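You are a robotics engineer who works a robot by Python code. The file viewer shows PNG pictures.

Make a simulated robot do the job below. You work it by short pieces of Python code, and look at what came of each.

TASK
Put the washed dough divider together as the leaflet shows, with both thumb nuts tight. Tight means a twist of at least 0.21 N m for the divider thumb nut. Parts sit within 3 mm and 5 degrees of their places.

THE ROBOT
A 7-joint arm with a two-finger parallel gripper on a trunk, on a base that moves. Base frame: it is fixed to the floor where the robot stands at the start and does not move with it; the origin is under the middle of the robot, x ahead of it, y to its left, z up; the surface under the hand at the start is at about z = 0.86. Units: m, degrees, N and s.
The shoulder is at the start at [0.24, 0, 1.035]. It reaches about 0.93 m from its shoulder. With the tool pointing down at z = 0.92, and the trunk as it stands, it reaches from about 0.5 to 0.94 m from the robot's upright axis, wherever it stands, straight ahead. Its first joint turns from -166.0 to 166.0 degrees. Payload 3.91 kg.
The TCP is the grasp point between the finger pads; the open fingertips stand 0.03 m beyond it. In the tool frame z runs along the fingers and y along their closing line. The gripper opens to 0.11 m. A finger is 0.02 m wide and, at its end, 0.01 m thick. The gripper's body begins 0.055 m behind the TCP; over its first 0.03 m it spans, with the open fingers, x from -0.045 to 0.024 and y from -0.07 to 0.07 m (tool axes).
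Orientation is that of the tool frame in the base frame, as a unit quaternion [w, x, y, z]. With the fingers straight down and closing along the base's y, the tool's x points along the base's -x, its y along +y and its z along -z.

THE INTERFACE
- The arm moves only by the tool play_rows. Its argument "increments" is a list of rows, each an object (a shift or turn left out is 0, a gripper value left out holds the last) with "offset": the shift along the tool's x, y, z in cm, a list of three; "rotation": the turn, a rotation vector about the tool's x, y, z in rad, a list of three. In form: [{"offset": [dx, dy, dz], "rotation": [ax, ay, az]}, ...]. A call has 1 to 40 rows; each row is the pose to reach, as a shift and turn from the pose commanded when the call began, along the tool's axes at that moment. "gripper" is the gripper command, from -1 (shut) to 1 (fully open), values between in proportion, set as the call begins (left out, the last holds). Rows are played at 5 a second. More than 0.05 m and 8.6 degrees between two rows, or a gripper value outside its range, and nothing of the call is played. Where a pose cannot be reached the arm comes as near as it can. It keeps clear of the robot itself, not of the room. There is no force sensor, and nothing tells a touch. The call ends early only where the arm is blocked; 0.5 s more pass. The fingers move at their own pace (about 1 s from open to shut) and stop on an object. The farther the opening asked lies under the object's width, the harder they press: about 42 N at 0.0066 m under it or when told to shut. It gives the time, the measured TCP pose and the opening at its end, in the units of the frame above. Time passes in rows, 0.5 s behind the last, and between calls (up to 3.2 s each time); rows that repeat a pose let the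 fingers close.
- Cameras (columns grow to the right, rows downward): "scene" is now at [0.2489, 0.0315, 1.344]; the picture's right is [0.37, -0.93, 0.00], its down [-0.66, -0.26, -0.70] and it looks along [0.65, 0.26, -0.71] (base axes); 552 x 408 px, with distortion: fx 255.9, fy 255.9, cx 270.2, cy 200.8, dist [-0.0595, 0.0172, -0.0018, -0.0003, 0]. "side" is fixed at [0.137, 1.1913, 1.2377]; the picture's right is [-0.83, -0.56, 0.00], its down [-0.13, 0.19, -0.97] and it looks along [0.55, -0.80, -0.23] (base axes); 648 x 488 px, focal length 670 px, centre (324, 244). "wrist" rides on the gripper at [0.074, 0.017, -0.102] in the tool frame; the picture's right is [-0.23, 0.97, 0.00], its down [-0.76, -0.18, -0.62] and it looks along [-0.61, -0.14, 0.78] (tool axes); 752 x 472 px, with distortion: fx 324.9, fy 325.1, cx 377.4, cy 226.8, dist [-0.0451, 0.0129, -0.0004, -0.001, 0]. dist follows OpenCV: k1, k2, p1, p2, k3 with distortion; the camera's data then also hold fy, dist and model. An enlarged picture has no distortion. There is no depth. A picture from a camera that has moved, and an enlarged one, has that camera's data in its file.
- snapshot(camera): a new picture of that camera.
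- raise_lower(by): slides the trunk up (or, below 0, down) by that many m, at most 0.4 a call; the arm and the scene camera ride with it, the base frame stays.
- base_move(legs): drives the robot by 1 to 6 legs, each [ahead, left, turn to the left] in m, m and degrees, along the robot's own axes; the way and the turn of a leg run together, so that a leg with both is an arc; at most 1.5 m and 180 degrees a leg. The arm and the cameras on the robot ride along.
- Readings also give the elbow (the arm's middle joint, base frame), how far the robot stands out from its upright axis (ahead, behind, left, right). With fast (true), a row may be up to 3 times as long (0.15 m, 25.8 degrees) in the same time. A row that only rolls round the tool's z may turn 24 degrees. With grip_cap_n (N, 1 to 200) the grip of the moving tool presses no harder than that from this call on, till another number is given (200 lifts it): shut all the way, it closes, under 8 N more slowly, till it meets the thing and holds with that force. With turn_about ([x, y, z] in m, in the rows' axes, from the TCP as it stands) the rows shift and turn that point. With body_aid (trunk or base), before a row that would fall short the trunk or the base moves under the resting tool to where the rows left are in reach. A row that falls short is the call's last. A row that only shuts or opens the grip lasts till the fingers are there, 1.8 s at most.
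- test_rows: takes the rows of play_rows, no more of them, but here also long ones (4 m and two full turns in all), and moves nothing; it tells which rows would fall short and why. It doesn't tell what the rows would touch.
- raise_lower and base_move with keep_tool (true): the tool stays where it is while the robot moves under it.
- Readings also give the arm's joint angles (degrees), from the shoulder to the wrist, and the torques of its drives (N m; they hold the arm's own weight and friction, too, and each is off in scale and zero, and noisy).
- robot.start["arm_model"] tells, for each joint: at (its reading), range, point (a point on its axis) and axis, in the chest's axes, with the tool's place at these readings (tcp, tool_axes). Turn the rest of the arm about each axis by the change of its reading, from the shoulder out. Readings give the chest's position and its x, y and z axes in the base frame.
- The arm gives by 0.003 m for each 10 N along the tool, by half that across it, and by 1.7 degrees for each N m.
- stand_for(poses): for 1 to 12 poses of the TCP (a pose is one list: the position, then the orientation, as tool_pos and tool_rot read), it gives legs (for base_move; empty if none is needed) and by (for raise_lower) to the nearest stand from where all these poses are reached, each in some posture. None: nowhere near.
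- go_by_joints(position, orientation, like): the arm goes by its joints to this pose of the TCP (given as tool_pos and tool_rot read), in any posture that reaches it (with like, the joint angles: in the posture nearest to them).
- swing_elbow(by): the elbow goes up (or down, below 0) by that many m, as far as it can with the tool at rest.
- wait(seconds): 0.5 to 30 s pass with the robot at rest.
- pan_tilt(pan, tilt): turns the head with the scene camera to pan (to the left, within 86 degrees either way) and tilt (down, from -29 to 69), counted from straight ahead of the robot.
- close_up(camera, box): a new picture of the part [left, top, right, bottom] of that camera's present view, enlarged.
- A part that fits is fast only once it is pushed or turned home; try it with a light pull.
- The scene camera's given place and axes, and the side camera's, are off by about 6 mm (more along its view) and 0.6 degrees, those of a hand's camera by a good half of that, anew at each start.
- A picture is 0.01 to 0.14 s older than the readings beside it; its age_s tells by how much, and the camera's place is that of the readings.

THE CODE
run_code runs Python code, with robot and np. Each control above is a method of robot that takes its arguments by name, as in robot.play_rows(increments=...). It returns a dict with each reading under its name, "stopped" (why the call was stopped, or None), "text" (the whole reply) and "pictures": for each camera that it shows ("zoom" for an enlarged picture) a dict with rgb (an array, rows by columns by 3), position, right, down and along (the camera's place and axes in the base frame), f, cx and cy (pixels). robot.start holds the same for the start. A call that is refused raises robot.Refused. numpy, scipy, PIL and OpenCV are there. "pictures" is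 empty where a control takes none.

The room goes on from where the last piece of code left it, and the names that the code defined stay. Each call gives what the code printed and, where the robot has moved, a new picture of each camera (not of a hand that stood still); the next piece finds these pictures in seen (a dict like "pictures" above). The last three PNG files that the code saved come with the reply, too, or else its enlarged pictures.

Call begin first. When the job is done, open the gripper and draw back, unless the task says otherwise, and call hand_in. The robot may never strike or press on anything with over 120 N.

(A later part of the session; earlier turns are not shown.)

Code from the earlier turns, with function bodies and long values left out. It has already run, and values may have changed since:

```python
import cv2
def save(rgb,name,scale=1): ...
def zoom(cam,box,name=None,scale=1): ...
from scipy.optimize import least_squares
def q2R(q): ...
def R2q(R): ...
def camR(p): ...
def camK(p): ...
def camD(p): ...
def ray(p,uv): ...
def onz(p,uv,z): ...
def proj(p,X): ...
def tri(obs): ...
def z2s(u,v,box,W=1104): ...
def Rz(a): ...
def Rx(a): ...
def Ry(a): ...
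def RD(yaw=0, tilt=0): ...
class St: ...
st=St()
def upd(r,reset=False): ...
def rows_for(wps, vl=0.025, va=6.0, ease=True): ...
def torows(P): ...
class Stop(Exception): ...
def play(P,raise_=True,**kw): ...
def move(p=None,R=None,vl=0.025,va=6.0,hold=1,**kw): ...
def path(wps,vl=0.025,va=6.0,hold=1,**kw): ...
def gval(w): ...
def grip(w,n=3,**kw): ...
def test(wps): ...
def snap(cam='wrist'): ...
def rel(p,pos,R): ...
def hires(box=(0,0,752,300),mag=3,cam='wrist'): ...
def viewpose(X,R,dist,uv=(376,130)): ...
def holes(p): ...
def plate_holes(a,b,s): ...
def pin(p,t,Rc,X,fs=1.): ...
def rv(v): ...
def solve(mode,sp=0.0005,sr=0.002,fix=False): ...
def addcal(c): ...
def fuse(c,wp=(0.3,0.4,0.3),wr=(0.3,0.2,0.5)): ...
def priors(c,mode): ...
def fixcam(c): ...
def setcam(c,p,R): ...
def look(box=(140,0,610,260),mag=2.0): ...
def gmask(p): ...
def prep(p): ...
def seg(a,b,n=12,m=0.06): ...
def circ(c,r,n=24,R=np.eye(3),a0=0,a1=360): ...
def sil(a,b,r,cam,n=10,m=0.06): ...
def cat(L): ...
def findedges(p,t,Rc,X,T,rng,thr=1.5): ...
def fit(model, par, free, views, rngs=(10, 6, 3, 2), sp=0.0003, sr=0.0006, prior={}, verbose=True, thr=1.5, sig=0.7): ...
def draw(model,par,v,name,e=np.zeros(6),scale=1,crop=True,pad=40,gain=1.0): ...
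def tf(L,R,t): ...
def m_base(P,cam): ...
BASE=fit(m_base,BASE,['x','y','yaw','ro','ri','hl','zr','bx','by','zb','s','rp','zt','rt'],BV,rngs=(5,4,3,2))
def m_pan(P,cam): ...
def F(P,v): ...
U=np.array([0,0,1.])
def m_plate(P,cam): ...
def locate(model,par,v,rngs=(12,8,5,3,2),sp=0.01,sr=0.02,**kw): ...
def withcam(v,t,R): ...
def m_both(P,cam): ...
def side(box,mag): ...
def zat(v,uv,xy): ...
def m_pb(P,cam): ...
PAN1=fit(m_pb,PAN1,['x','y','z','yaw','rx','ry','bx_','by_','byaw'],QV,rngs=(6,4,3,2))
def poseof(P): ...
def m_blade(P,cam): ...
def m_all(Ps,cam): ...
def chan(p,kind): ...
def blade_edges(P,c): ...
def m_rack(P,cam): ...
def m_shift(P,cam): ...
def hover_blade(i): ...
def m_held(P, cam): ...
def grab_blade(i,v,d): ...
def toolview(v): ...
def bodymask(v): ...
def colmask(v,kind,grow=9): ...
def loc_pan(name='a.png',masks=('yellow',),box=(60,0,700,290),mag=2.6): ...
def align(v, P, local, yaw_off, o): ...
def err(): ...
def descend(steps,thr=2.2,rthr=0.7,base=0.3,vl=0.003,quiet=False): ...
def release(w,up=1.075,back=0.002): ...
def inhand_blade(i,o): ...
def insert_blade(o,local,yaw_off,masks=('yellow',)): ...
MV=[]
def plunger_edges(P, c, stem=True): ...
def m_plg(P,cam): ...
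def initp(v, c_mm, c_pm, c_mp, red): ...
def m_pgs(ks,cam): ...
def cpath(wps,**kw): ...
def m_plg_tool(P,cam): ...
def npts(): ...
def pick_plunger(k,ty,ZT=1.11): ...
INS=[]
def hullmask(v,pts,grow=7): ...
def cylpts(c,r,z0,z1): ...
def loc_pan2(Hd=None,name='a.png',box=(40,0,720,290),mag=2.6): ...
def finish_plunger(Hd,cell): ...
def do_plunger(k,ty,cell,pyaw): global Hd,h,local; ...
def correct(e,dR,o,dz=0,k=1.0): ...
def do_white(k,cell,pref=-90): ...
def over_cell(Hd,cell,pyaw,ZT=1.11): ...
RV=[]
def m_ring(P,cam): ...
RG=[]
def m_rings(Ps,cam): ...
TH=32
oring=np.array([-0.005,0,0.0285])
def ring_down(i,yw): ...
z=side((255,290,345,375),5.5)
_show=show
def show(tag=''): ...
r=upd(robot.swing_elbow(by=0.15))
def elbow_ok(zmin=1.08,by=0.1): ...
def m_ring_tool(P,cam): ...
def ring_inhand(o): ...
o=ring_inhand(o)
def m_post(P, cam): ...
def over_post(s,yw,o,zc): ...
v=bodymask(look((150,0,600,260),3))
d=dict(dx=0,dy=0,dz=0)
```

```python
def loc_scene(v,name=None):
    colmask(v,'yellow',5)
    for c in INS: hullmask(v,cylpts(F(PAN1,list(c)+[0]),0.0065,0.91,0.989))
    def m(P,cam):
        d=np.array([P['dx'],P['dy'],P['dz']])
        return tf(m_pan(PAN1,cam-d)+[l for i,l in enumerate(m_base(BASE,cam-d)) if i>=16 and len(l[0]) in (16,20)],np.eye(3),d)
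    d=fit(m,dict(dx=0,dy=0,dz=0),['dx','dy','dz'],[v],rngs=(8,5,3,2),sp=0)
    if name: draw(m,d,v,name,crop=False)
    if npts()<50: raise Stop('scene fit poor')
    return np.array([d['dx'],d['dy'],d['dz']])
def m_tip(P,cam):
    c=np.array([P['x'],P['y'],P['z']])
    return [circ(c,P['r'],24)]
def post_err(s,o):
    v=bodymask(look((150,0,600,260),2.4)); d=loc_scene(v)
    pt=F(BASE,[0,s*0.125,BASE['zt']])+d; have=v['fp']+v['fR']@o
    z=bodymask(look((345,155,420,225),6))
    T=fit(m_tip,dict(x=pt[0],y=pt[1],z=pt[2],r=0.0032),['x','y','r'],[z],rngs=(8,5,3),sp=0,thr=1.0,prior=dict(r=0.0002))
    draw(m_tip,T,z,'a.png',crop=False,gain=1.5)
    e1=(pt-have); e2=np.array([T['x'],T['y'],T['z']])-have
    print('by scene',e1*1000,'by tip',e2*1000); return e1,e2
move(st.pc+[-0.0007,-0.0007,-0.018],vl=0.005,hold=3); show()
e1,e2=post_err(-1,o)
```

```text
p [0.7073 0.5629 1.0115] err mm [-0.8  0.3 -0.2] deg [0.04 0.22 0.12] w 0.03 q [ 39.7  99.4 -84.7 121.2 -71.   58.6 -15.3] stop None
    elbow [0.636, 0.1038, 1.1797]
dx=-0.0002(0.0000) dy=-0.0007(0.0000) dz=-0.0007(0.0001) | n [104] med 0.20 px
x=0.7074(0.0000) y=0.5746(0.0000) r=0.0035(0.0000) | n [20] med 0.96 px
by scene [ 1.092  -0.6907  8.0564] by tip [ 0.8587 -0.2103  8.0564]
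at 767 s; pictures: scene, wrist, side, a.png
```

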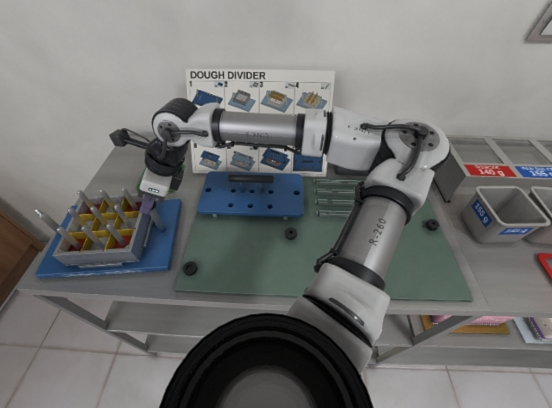

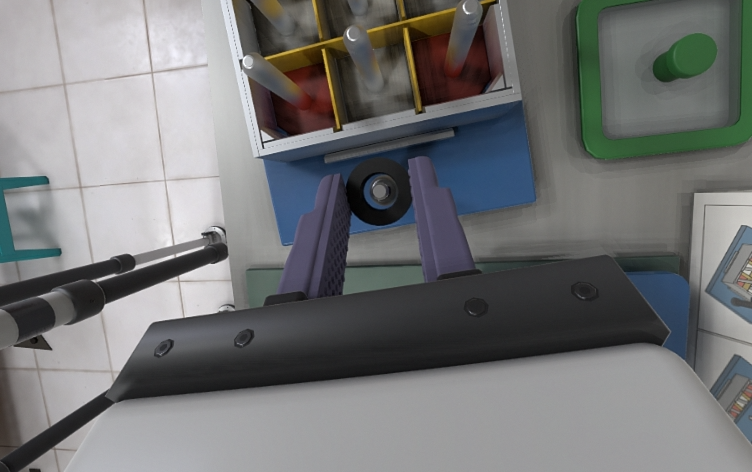

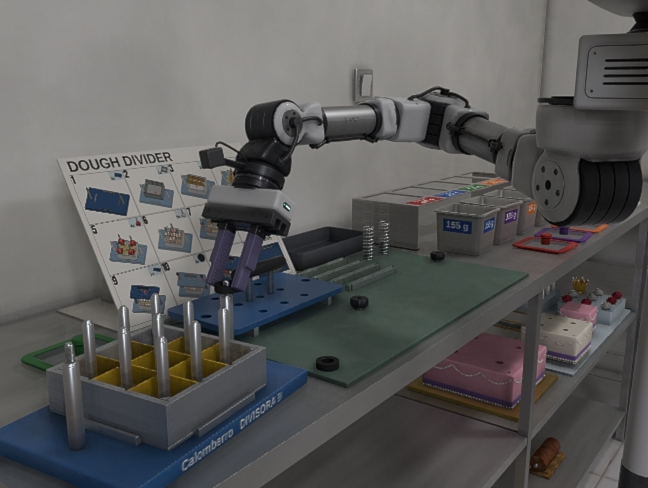

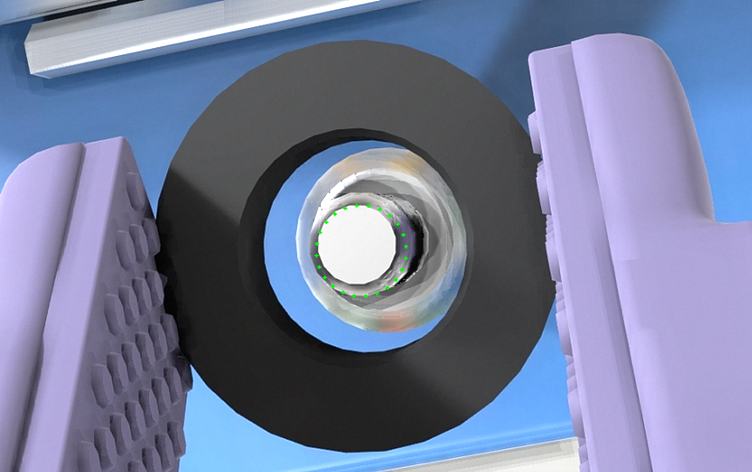

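```python
move(st.pc+[0.0004,-0.0002,-0.003],hold=1)
ok=descend([3,3,3,4],thr=2.0,base=0.3); show()
z=bodymask(look((345,155,420,225),6)); save(z['rgb'],'a.png')
z=side((170,230,290,380),3.2); save(z['rgb'],'b.png',1.5)
```

```text
z1.0057 e(0.2 0.6 0.6) r(-0.22 0.15 0.02)
z1.0027 e(-0.7 0.8 0.3) r(-0.06 0.16 0.02)
z0.9997 e(-0.3 1.2 2.0) r(-0.06 0.16 0.02)
z0.9957 e(1.1 -1.3 1.4) r(-0.06 0.16 0.02)
 p [0.7096 0.5611 0.9971] err mm [ 1.1 -1.3  1.4] deg [-0.06  0.16  0.02] w 0.03 q [ 39.7  98.5 -86.6 121.5 -72.7  57.4 -15.4] stop None
    elbow [0.6366, 0.1028, 1.1769]
at 771 s; pictures: scene, wrist, side, a.png, b.png
```

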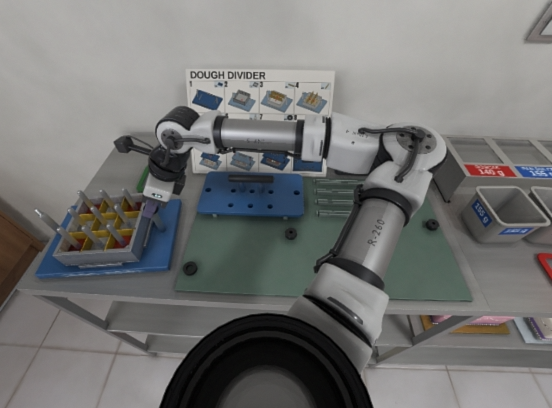

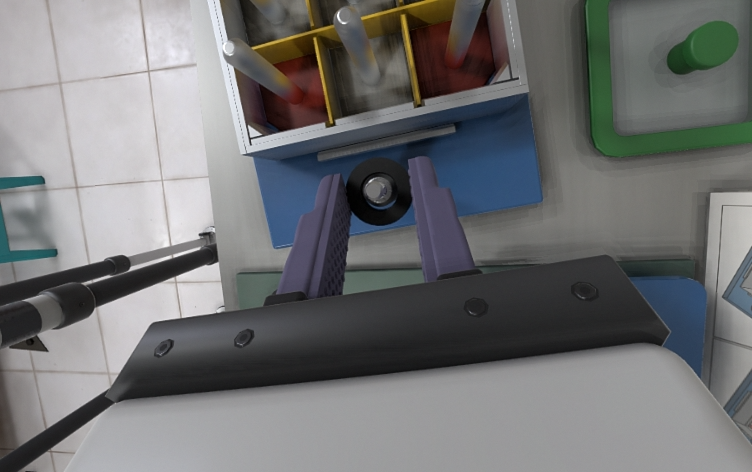

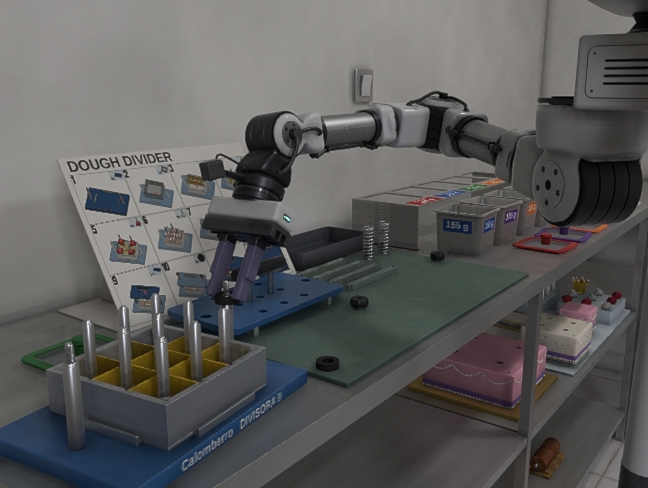

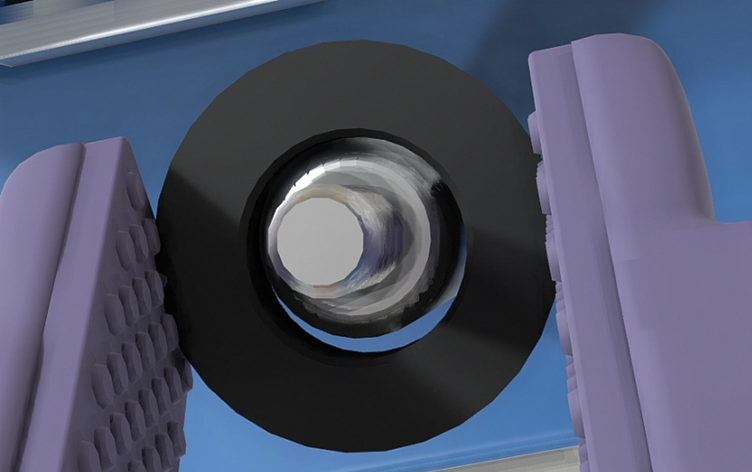

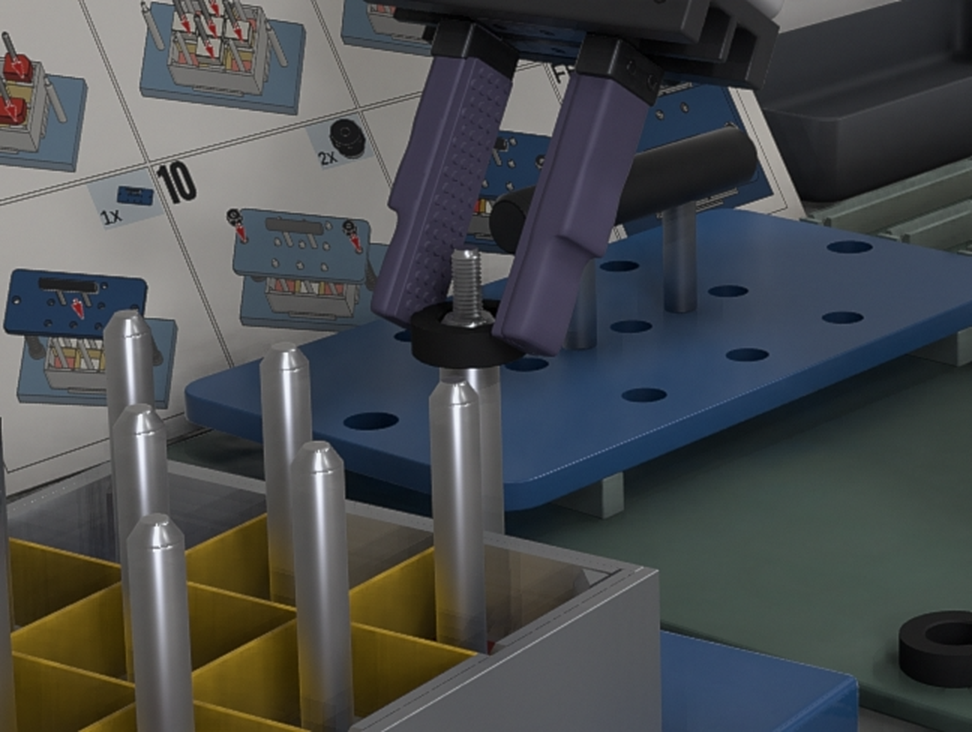

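```python
move(st.pc+[0,0.0006,-0.003],hold=1)
ok=descend([8,10,10,10],thr=2.4,base=0.7,vl=0.005); show()
save(bodymask(look((300,110,470,260),3))['rgb'],'a.png')
z=side((150,230,330,400),2.8); save(z['rgb'],'b.png',1.5)
```

```text
z0.9847 e(0.3 -0.6 0.8) r(-0.06 0.16 0.02)
z0.9747 e(1.2 1.0 0.7) r(-0.06 0.16 0.02)
z0.9647 e(-0.2 0.8 -0.0) r(-0.12 0.21 0.12)
z0.9547 e(-0.7 1.4 0.3) r(-0.06 0.16 0.02)
 p [0.7078 0.5644 0.955 ] err mm [-0.7  1.4  0.3] deg [-0.06  0.16  0.02] w 0.03 q [ 39.2  96.1 -91.8 122.2 -77.6  54.1 -15.1] stop None
    elbow [0.6398, 0.1033, 1.1546]
at 777 s; pictures: scene, wrist, side, a.png, b.png
```

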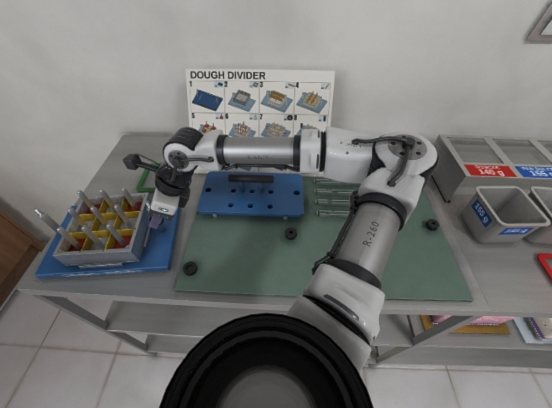

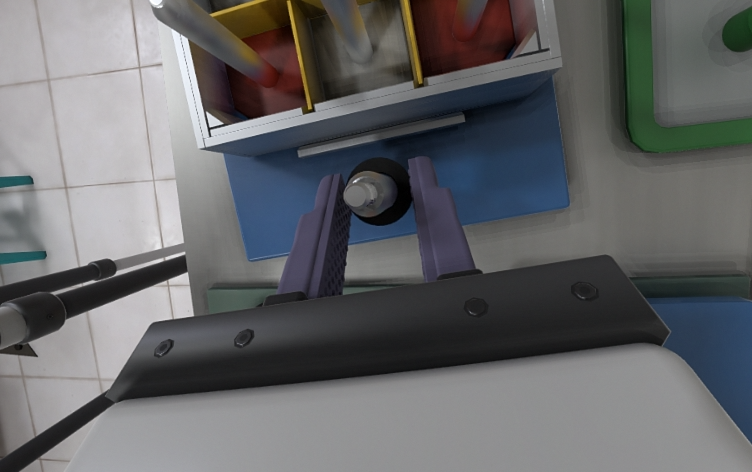

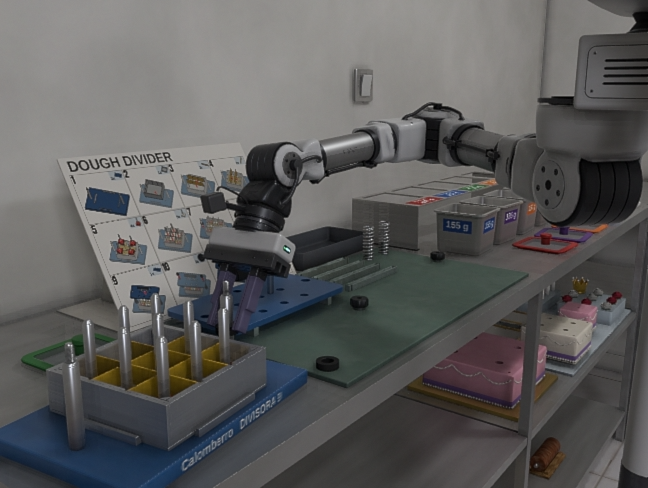

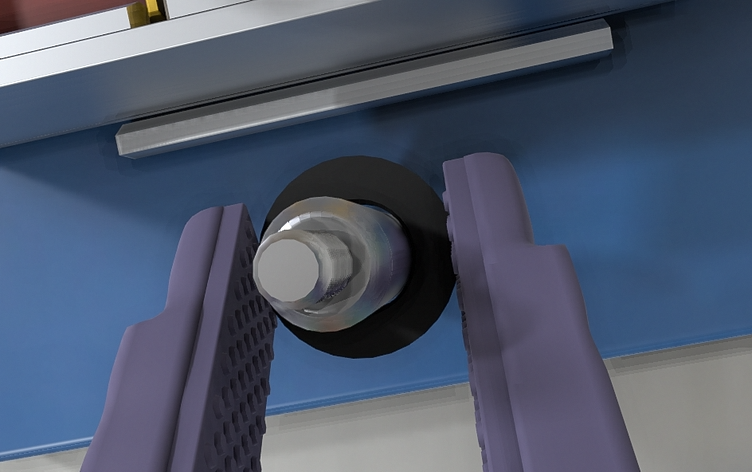

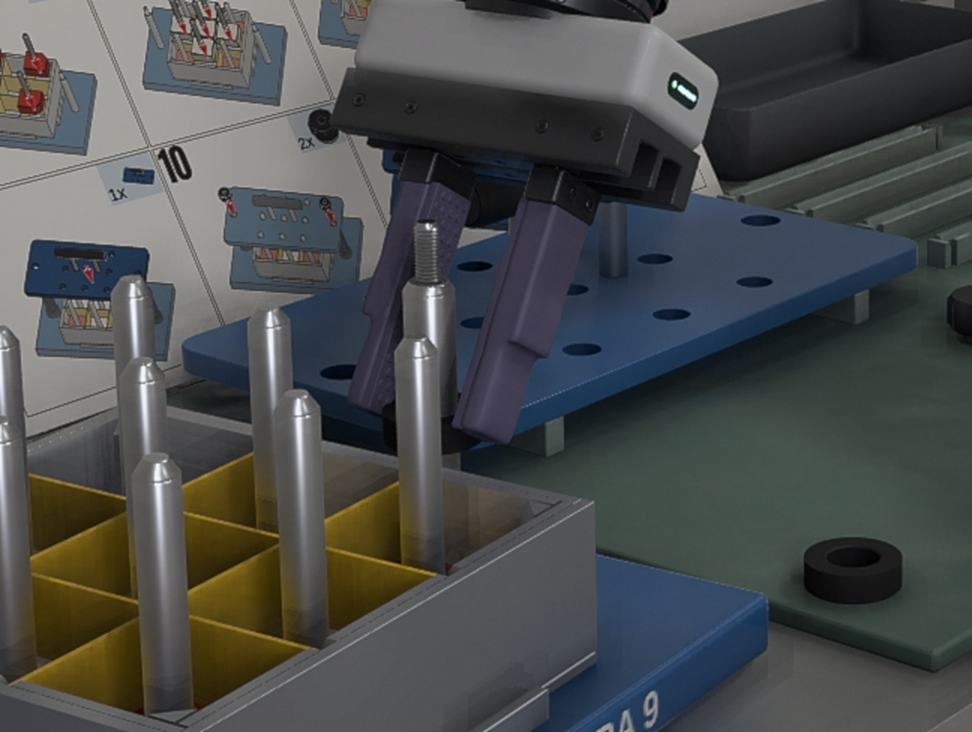

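```python
ok=descend([10,10,10,6,2,2,1.5],thr=1.8,base=0.5,vl=0.005); show()
save(bodymask(look((250,100,500,260),3))['rgb'],'a.png')
assert st.p[2]<0.918
grip(0.042,n=4); move(st.pc+U*0.015,vl=0.004,hold=0); move(st.pc*[1,1,0]+U*1.06,vl=0.015,hold=2); show()
save(look((250,100,500,260),3)['rgb'],'b.png')
```

```text
z0.9447 e(0.4 -0.1 1.9) r(-0.06 0.16 0.02)
z0.9347 e(1.3 0.2 -0.3) r(-0.12 0.26 -0.03)
z0.9247 e(0.6 1.2 1.0) r(-0.06 0.16 0.02)
z0.9187 e(-0.5 0.3 1.7) r(-0.06 0.16 0.02)
z0.9167 e(0.4 -0.2 -0.0) r(-0.06 0.16 0.02)
z0.9147 e(0.9 0.7 1.7) r(-0.06 0.16 0.02)
z0.9132 e(0.9 1.1 3.2) r(-0.11 0.06 0.08) 
CONTACT
 p [0.7094 0.5641 0.9164] err mm [0.9 1.1 3.2] deg [-0.11  0.06  0.08] w 0.03 q [ 38.5  93.6 -96.9 121.7 -82.5  51.2 -15.1] stop None
    elbow [0.6436, 0.1055, 1.1396]
 p [0.7089 0.5634 1.0614] err mm [0.4 0.4 1.4] deg [-0.21  0.11  0.18] w 0.0421 q [ 39.6 102.2 -78.9 119.  -65.7  62.6 -15.4] stop None
    elbow [0.6308, 0.1053, 1.2016]
at 790 s; pictures: scene, wrist, side, a.png, b.png
```

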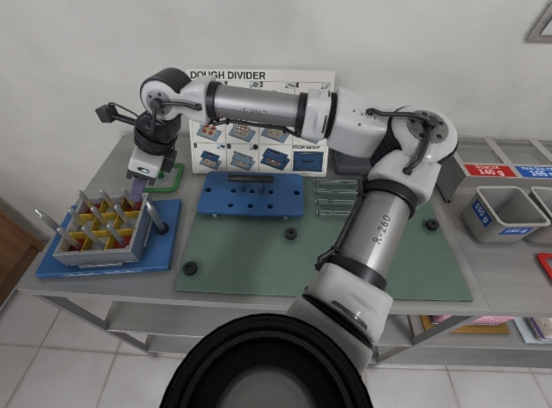

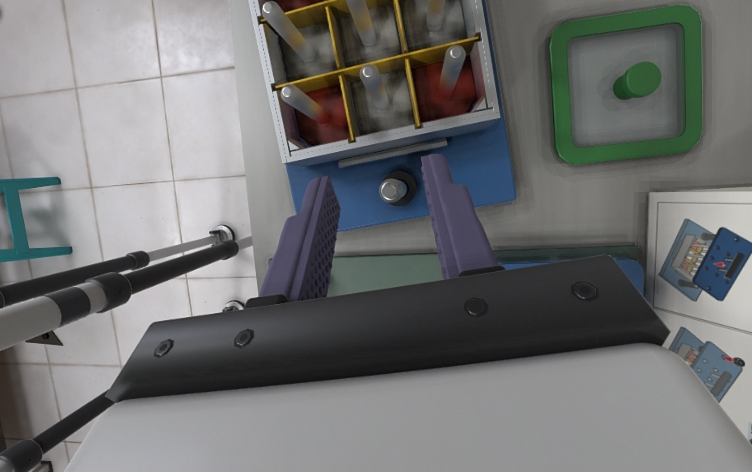

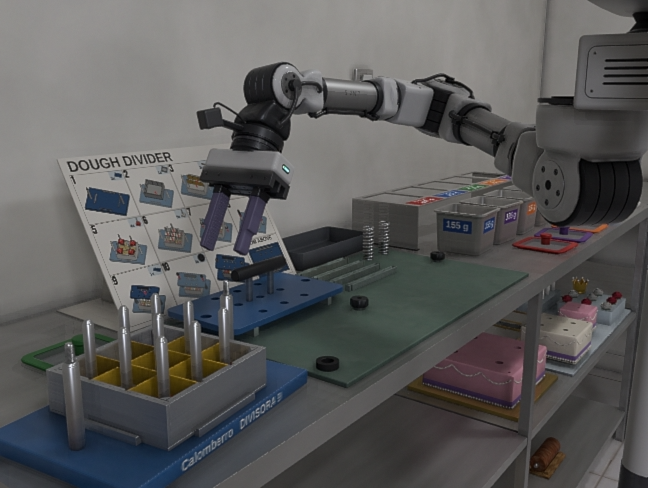

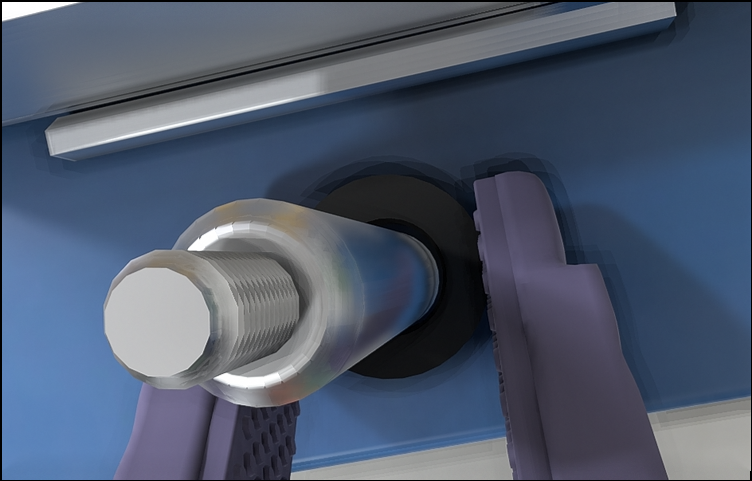

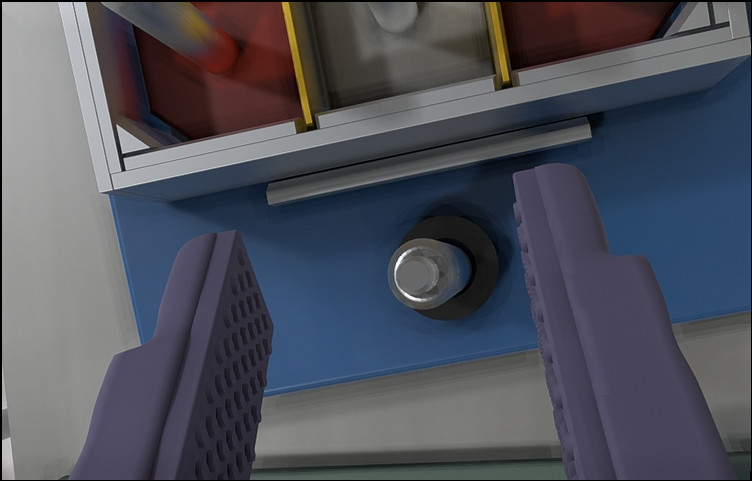

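```python
def ring_down(i,yw):
    P=RG[i]; R=RD(yw,TH); c=np.array([P['x'],P['y'],0])-R@oring; zc=P['z']-0.006
    pre=[(st.pc*[1,1,0]+U*1.07,st.Rc),(c+U*1.05,R)]
    t=test(pre+[(c+U*zc,R)])
    if not t.startswith('every'): raise Stop(t)
    path(pre,gripper=gval(0.048),hold=0); show(); elbow_ok(1.17)
    move(c+U*(zc+0.09),hold=0); elbow_ok(1.12)
    move(c+U*(zc+0.03),hold=3); show(); assert st.r['elbow'][2]>1.05
    v=bodymask(look((290,110,480,250),3.3))
    Q=fit(m_ring,P,['x','y','z'],[v],rngs=(8,5,3,2),sp=0,prior=dict(z=0.0004))
    if npts()<25: draw(m_ring,P,v,'a.png',crop=False); raise Stop('ring not where expected')
    e=np.array([Q['x'],Q['y'],Q['z']-0.005])-(v['fp']+v['fR']@oring); print(e*1000)
    assert np.linalg.norm(e[:2])<0.004
    move(st.pc+e*[.7,.7,1]+U*0.004,vl=0.008,hold=1); move(st.pc-U*0.004,vl=0.002,hold=2); show()
    v=bodymask(look((290,110,480,250),3.3))
    Q=fit(m_ring,P,['x','y','z'],[v],rngs=(8,5,3,2),sp=0,prior=dict(z=0.0004))
    o=v['fR'].T@(np.array([Q['x'],Q['y'],Q['z']-0.005])-v['fp']); print('ring centre in tool',o*1000)
    draw(m_ring,Q,v,'a.png',crop=False,gain=1.5)
    return o
o=ring_down(0,-60)
assert np.abs(o-oring).max()<0.002
if abs(o[1])>0.0007: move(st.pc+st.Rc@[0,o[1],0],hold=1)
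grip(0,n=7,grip_cap_n=20); show(); assert 0.027<st.w<0.034
move(st.pc+U*0.01,vl=0.004,hold=0); move(st.pc+U*0.10,vl=0.02,hold=2); show()
o=ring_inhand(o)
```

```text
p [0.6158 0.4771 1.0772] err mm [ 1.6 -0.2  0.4] deg [-0.01  0.19 -0.02] w 0.0482 q [ 51.5  94.5 -68.7 130.5 -52.9  77.5 -37.7] stop None
    elbow [0.5866, 0.0442, 1.1589]
   elbow raised to [0.5439, 0.0435, 1.2653]
 p [0.6134 0.4767 0.9294] err mm [-0.8 -0.6  0.1] deg [-0.09  0.11 -0.13] w 0.0482 q [ 52.4 103.5 -98.7 135.1 -61.2  51.2 -50.3] stop None
    elbow [0.5811, 0.0475, 1.1985]
x=0.6084(0.0000) y=0.4867(0.0000) z=0.8775(0.0002) | n [55] med 0.29 px
[  0.1283   0.0718 -29.7075]
 p [0.6143 0.4774 0.9008] err mm [0.  0.  1.2] deg [-0.09  0.11 -0.13] w 0.0482 q [  51.1  101.8 -103.5  134.5  -65.3   48.8  -50.4] stop None
    elbow [0.5887, 0.0475, 1.1864]
x=0.6084(0.0000) y=0.4874(0.0000) z=0.8775(0.0002) | n [51] med 0.27 px
ring centre in tool [-4.9139 -0.3944 29.5153]
 p [0.6142 0.4773 0.9008] err mm [-0.1 -0.1  1.2] deg [-0.09  0.11 -0.13] w 0.0306 q [  51.1  101.9 -103.5  134.5  -65.3   48.8  -50.4] stop None
    elbow [0.5887, 0.0475, 1.1864]
 p [0.6145 0.4771 1.0112] err mm [ 0.2 -0.3  1.6] deg [-0.25  0.11 -0.27] w 0.0306 q [ 55.4 106.6 -85.  133.9 -50.5  59.4 -49.6] stop None
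    elbow [0.563, 0.0389, 1.2237]
x=-0.0052(0.0001) y=0.0001(0.0000) z=0.0301(0.0001) rx=-0.6097(0.2602) ry=-0.0243(0.3821) | n [49] med 0.14 px
at 807 s; pictures: scene, wrist, side, a.png, b.png
```

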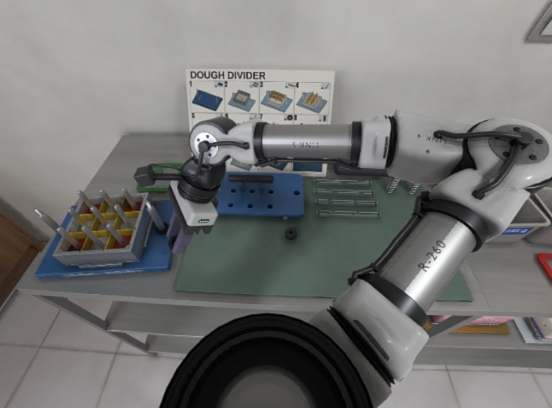

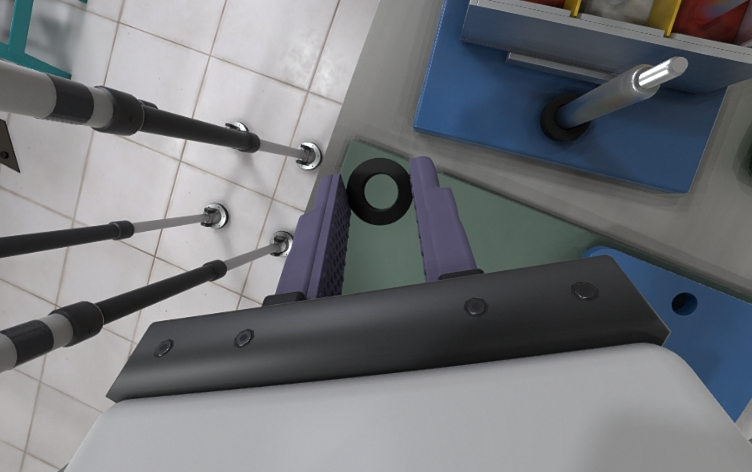

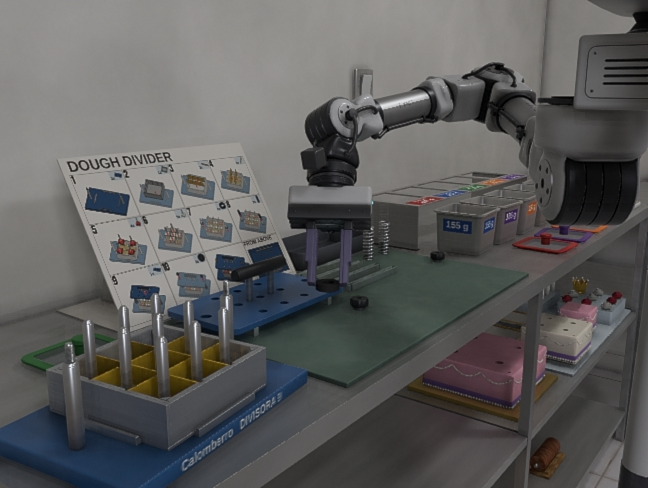

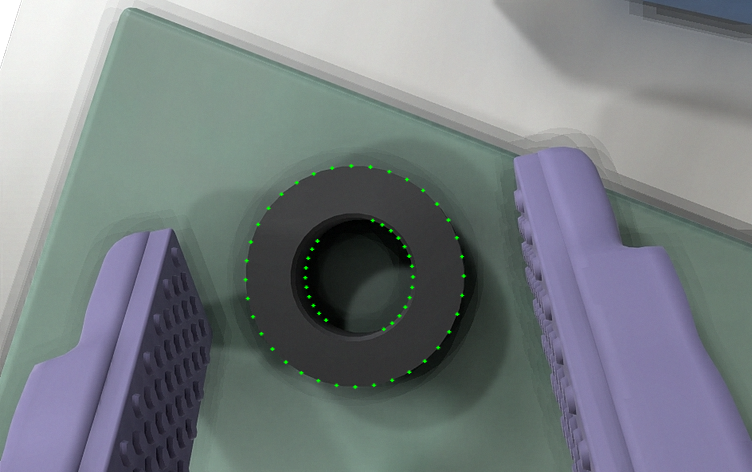

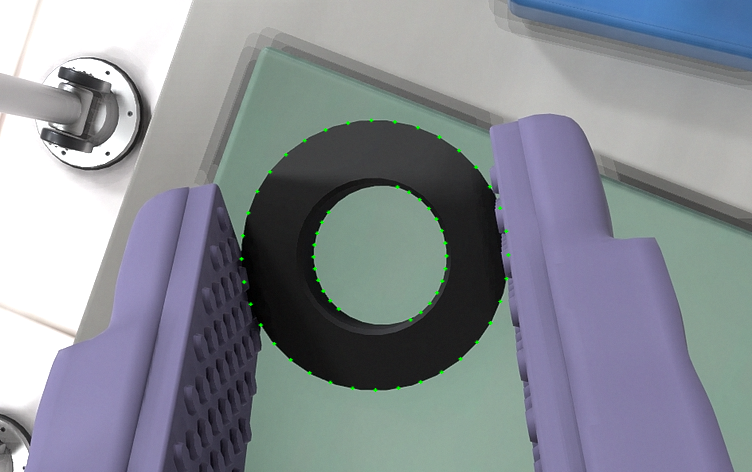

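```python
R=RD(-235,TH); c=F(BASE,[0,0.125,0])-R@o
pre=[(st.pc*[1,1,0]+U*1.09,st.Rc),([0.72,0.66,1.09],RD(-145,TH)),(c+U*1.05,R)]
t=test(pre+[(c+U*0.888,R)]); print(t)
if t.startswith('every'):
    path(pre,hold=1); show(); elbow_ok(1.17)
    move(c+U*1.003,R,vl=0.012,hold=3); show()
    v=bodymask(look((150,0,600,260),2.4)); d=loc_scene(v,'a.png')
    print('error',(F(BASE,[0,0.125,BASE['zt']])+d-v['fp']-v['fR']@o)*1000)
```

```text
every row is in reach
 p [0.6802 0.8346 1.0786] err mm [0.8 1.3 0.4] deg [-0.   -0.08 -0.03] w 0.0306 q [ -44.5  109.4 -108.8   44.   -85.1  115.6  135.5] stop None
    elbow [0.5564, 0.5678, 1.2254]
 p [0.68   0.833  1.0314] err mm [ 0.6 -0.3  0.2] deg [-0.02 -0.04  0.12] w 0.0306 q [ -42.5  106.3 -109.1   48.5  -85.4  112.2  139.3] stop None
    elbow [0.5714, 0.5612, 1.207]
dx=-0.0003(0.0000) dy=0.0014(0.0000) dz=-0.0000(0.0001) | n [106] med 0.14 px
error [-1.0744  1.5326 -9.1896]
at 818 s; pictures: scene, wrist, side, a.png
```

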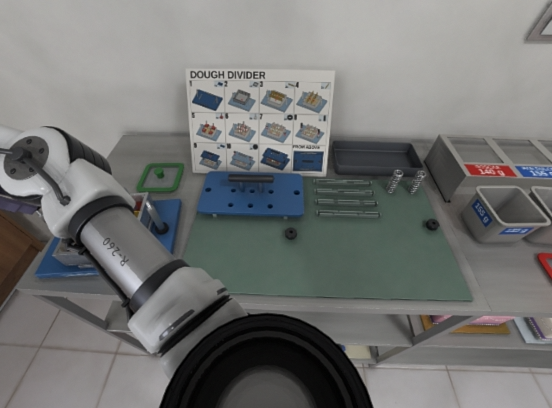

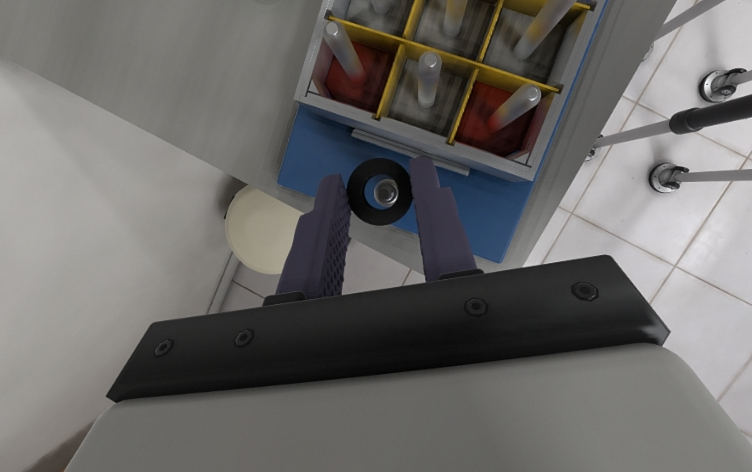

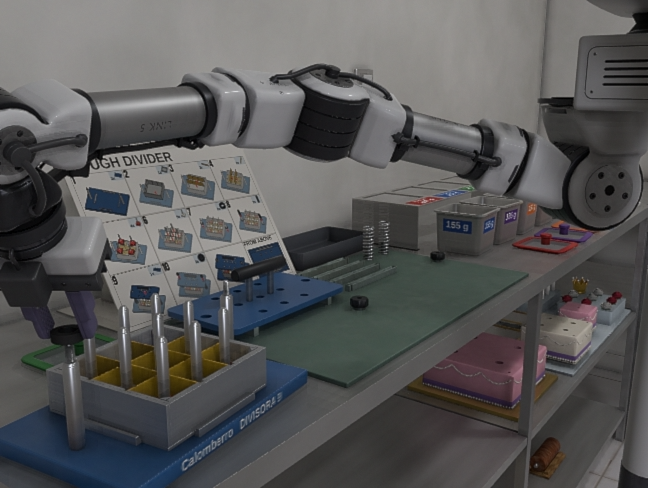

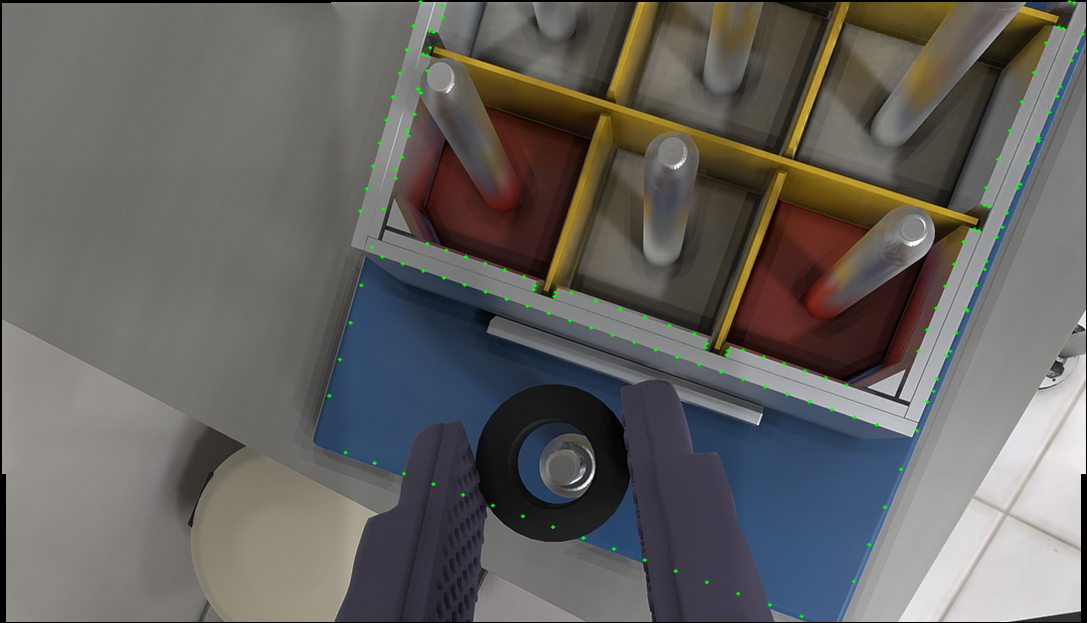

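```python
def flat_tip(z,pt,tol=7):
    # the flat end of a post is of one even colour: grow it from the predicted place, fit a circle
    uv=pin(z,z['position'],camR(z),pt); im=cv2.GaussianBlur(z['rgb'],(0,0),1.0); m=np.zeros((im.shape[0]+2,im.shape[1]+2),np.uint8)
    cv2.floodFill(im.copy(),m,(int(uv[0]),int(uv[1])),(0,0,0),(tol,)*3,(tol,)*3,cv2.FLOODFILL_MASK_ONLY|cv2.FLOODFILL_FIXED_RANGE|4|(1<<8))
    m=cv2.morphologyEx(m[1:-1,1:-1],cv2.MORPH_OPEN,cv2.getStructuringElement(cv2.MORPH_ELLIPSE,(21,21)))
    cs=max(cv2.findContours(m,cv2.RETR_EXTERNAL,cv2.CHAIN_APPROX_NONE)[0],key=len)[:,0].astype(float)
    X=onz(z,cs,pt[2]); s=least_squares(lambda x:np.hypot(X[:,0]-x[0],X[:,1]-x[1])-x[2],[*X.mean(0)[:2],0.003],loss='soft_l1',f_scale=0.0001)
    print('tip r %.2f mm, rms %.2f'%(s.x[2]*1000,s.fun.std()*1000)); return np.array([s.x[0],s.x[1],pt[2]]),s.x[2]
def post_err(s,o):
    v=bodymask(look((150,0,600,260),2.4)); d=loc_scene(v)
    pt=F(BASE,[0,s*0.125,BASE['zt']])+d; have=v['fp']+v['fR']@o
    z=bodymask(look((345,155,420,225),6))
    T,r=flat_tip(z,pt)
    draw(m_tip,dict(x=T[0],y=T[1],z=T[2],r=r),z,'a.png',crop=False,gain=1.3)
    e1=(pt-have); e2=T-have
    print('by scene',e1*1000,'by tip',e2*1000); return e1,e2
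move(st.pc+[-0.0007,0.001,-0.018],vl=0.005,hold=3); show()
e1,e2=post_err(1,o)
```

```text
p [0.6797 0.8337 1.0125] err mm [ 1.  -0.6 -0.7] deg [-0.02 -0.04  0.12] w 0.0306 q [ -42.5  104.9 -109.5   48.9  -85.8  110.9  140.1] stop None
    elbow [0.573, 0.5635, 1.2011]
dx=-0.0012(0.0000) dy=0.0011(0.0000) dz=-0.0005(0.0001) | n [94] med 0.20 px
tip r 2.87 mm, rms 0.02
by scene [-1.3279  0.2083  8.3566] by tip [-1.0958 -0.4292  8.3566]
at 820 s; pictures: scene, wrist, side, a.png
```

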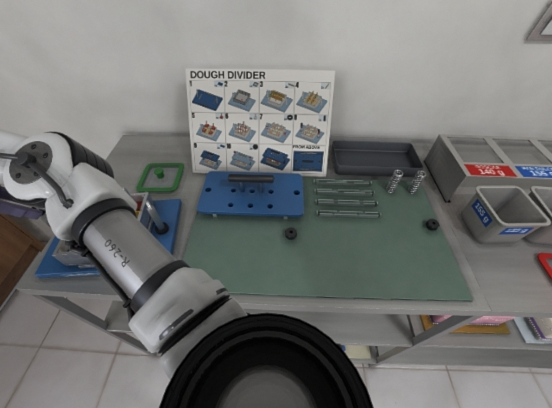

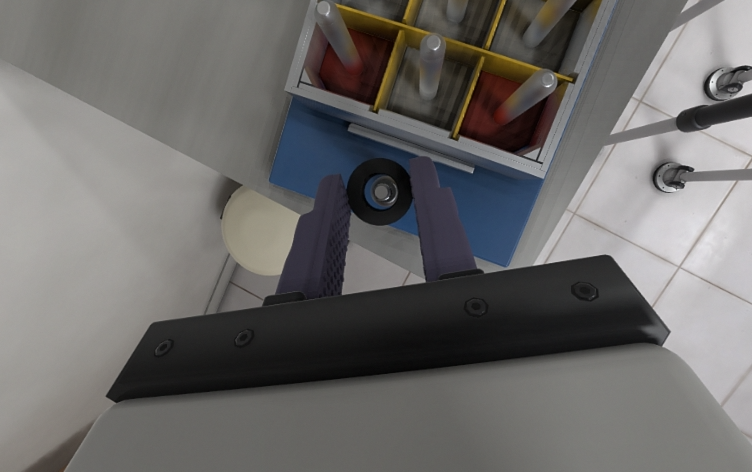

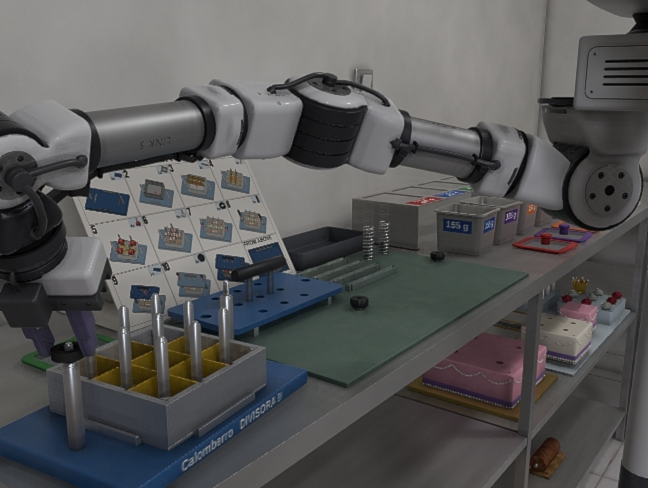

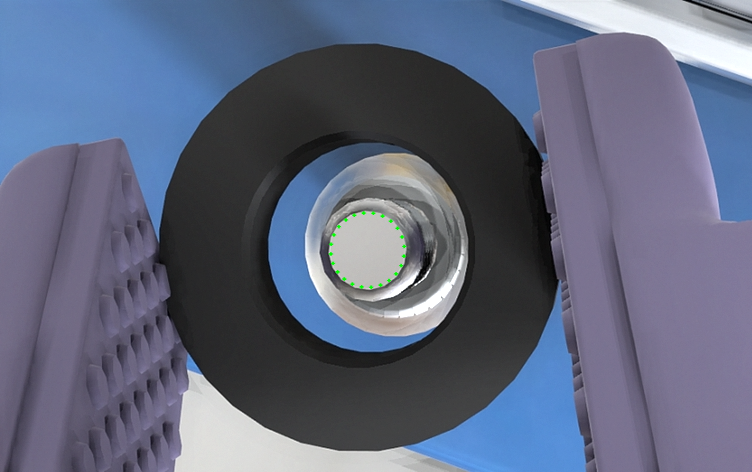

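```python
move(st.pc+e2*[0.7,0.7,0]-U*0.003,hold=3)
e1,e2=post_err(1,o)
if np.abs(e2[:2]).max()>0.0005: move(st.pc+e2*[0.5,0.5,0]-U*0.001,hold=2)
ok=descend([3,3,3,4],thr=2.2,base=0.0); show()
z=bodymask(look((345,155,420,225),6)); save(z['rgb'],'b.png')
```

```text
dx=-0.0002(0.0000) dy=0.0015(0.0000) dz=-0.0002(0.0001) | n [95] med 0.14 px
tip r 2.87 mm, rms 0.03
by scene [ 0.77    0.2619 11.2663] by tip [ 0.9507 -0.3833 11.2663]
z1.0062 e(1.1 0.6 -1.6) r(-0.02 -0.04 0.12)
z1.0032 e(0.2 -0.3 0.2) r(-0.02 -0.04 0.12)
z1.0002 e(1.3 0.7 1.0) r(-0.02 -0.04 0.12)
z0.9962 e(0.9 1.0 -0.7) r(-0.02 -0.04 0.12)
 p [0.6793 0.8348 0.9955] err mm [ 0.9  1.  -0.7] deg [-0.02 -0.04  0.12] w 0.0306 q [ -42.3  103.7 -109.8   49.9  -86.1  109.8  141.2] stop None
    elbow [0.5746, 0.5657, 1.1933]
at 825 s; pictures: scene, wrist, side, a.png, b.png
```

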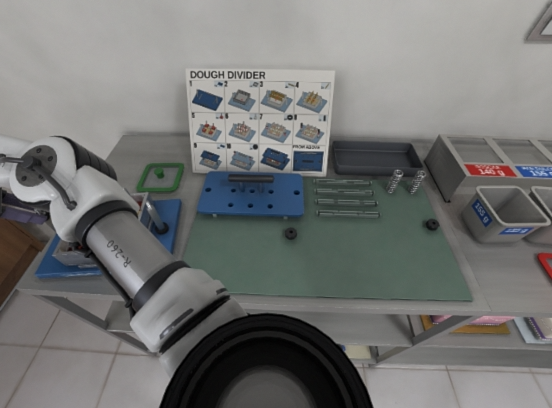

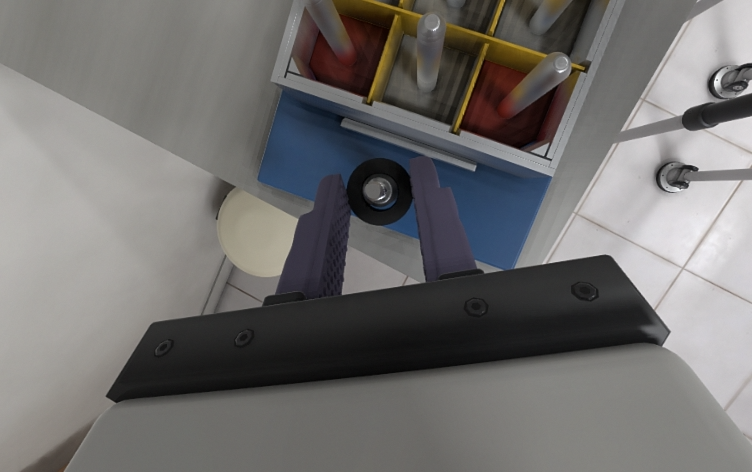

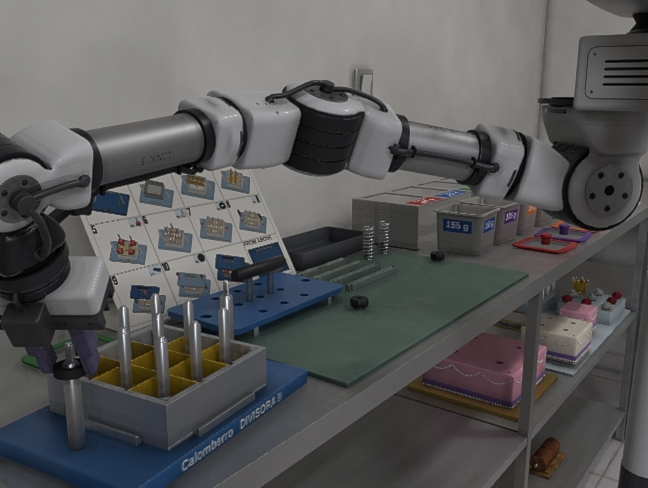

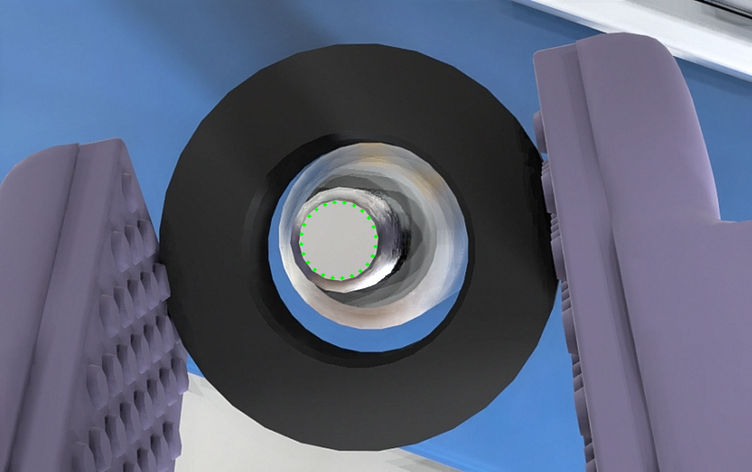

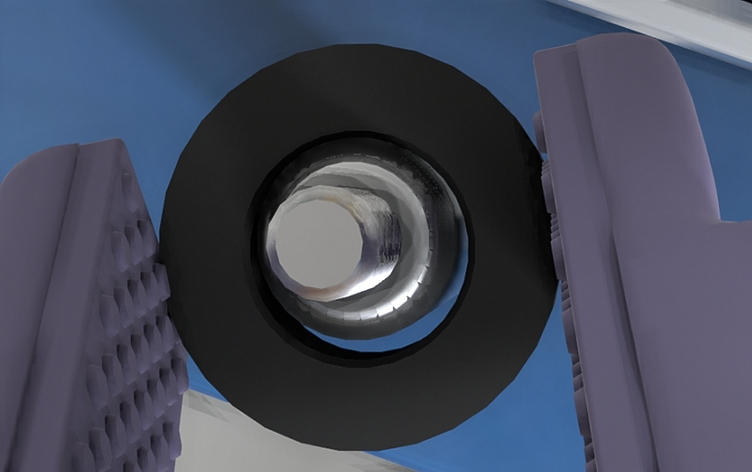

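```python
move(st.pc+[0.0003,-0.0002,-0.003],hold=1)
ok=descend([8,10,10,10,10,10,10,4,2,2,1.5,1.5],thr=2.2,base=0.0,vl=0.005); show()
save(bodymask(look((250,100,500,260),3))['rgb'],'a.png')
z=side((0,330,160,470),3.4); save(z['rgb'],'b.png',1.5)
```

```text
z0.9852 e(0.2 0.5 0.9) r(-0.02 -0.04 0.12)
z0.9752 e(-0.1 0.8 -0.8) r(-0.02 -0.04 0.12)
z0.9652 e(0.4 1.1 1.6) r(-0.02 -0.04 0.12)
z0.9552 e(1.4 -0.1 0.5) r(-0.02 -0.04 0.12)
z0.9452 e(1.2 0.2 -0.0) r(0.06 0.04 0.00)
z0.9352 e(0.5 0.1 0.6) r(-0.02 -0.04 0.12)
z0.9252 e(0.9 0.2 -0.8) r(-0.02 -0.04 0.12)
z0.9212 e(0.2 -0.0 0.1) r(-0.00 -0.08 -0.03)
z0.9192 e(1.2 0.2 0.9) r(-0.02 -0.04 0.12)
z0.9172 e(0.3 -1.1 -0.8) r(-0.02 -0.04 0.12)
z0.9157 e(1.3 1.3 -0.1) r(-0.00 -0.08 -0.03)
z0.9142 e(1.2 1.3 1.4) r(0.06 -0.20 0.06)
 p [0.6799 0.8349 0.9156] err mm [1.2 1.3 1.4] deg [ 0.06 -0.2   0.06] w 0.0306 q [ -42.4   97.5 -112.1   50.5  -88.4  104.2  144.1] stop None
    elbow [0.5825, 0.5679, 1.1504]
at 837 s; pictures: scene, wrist, side, a.png, b.png
```

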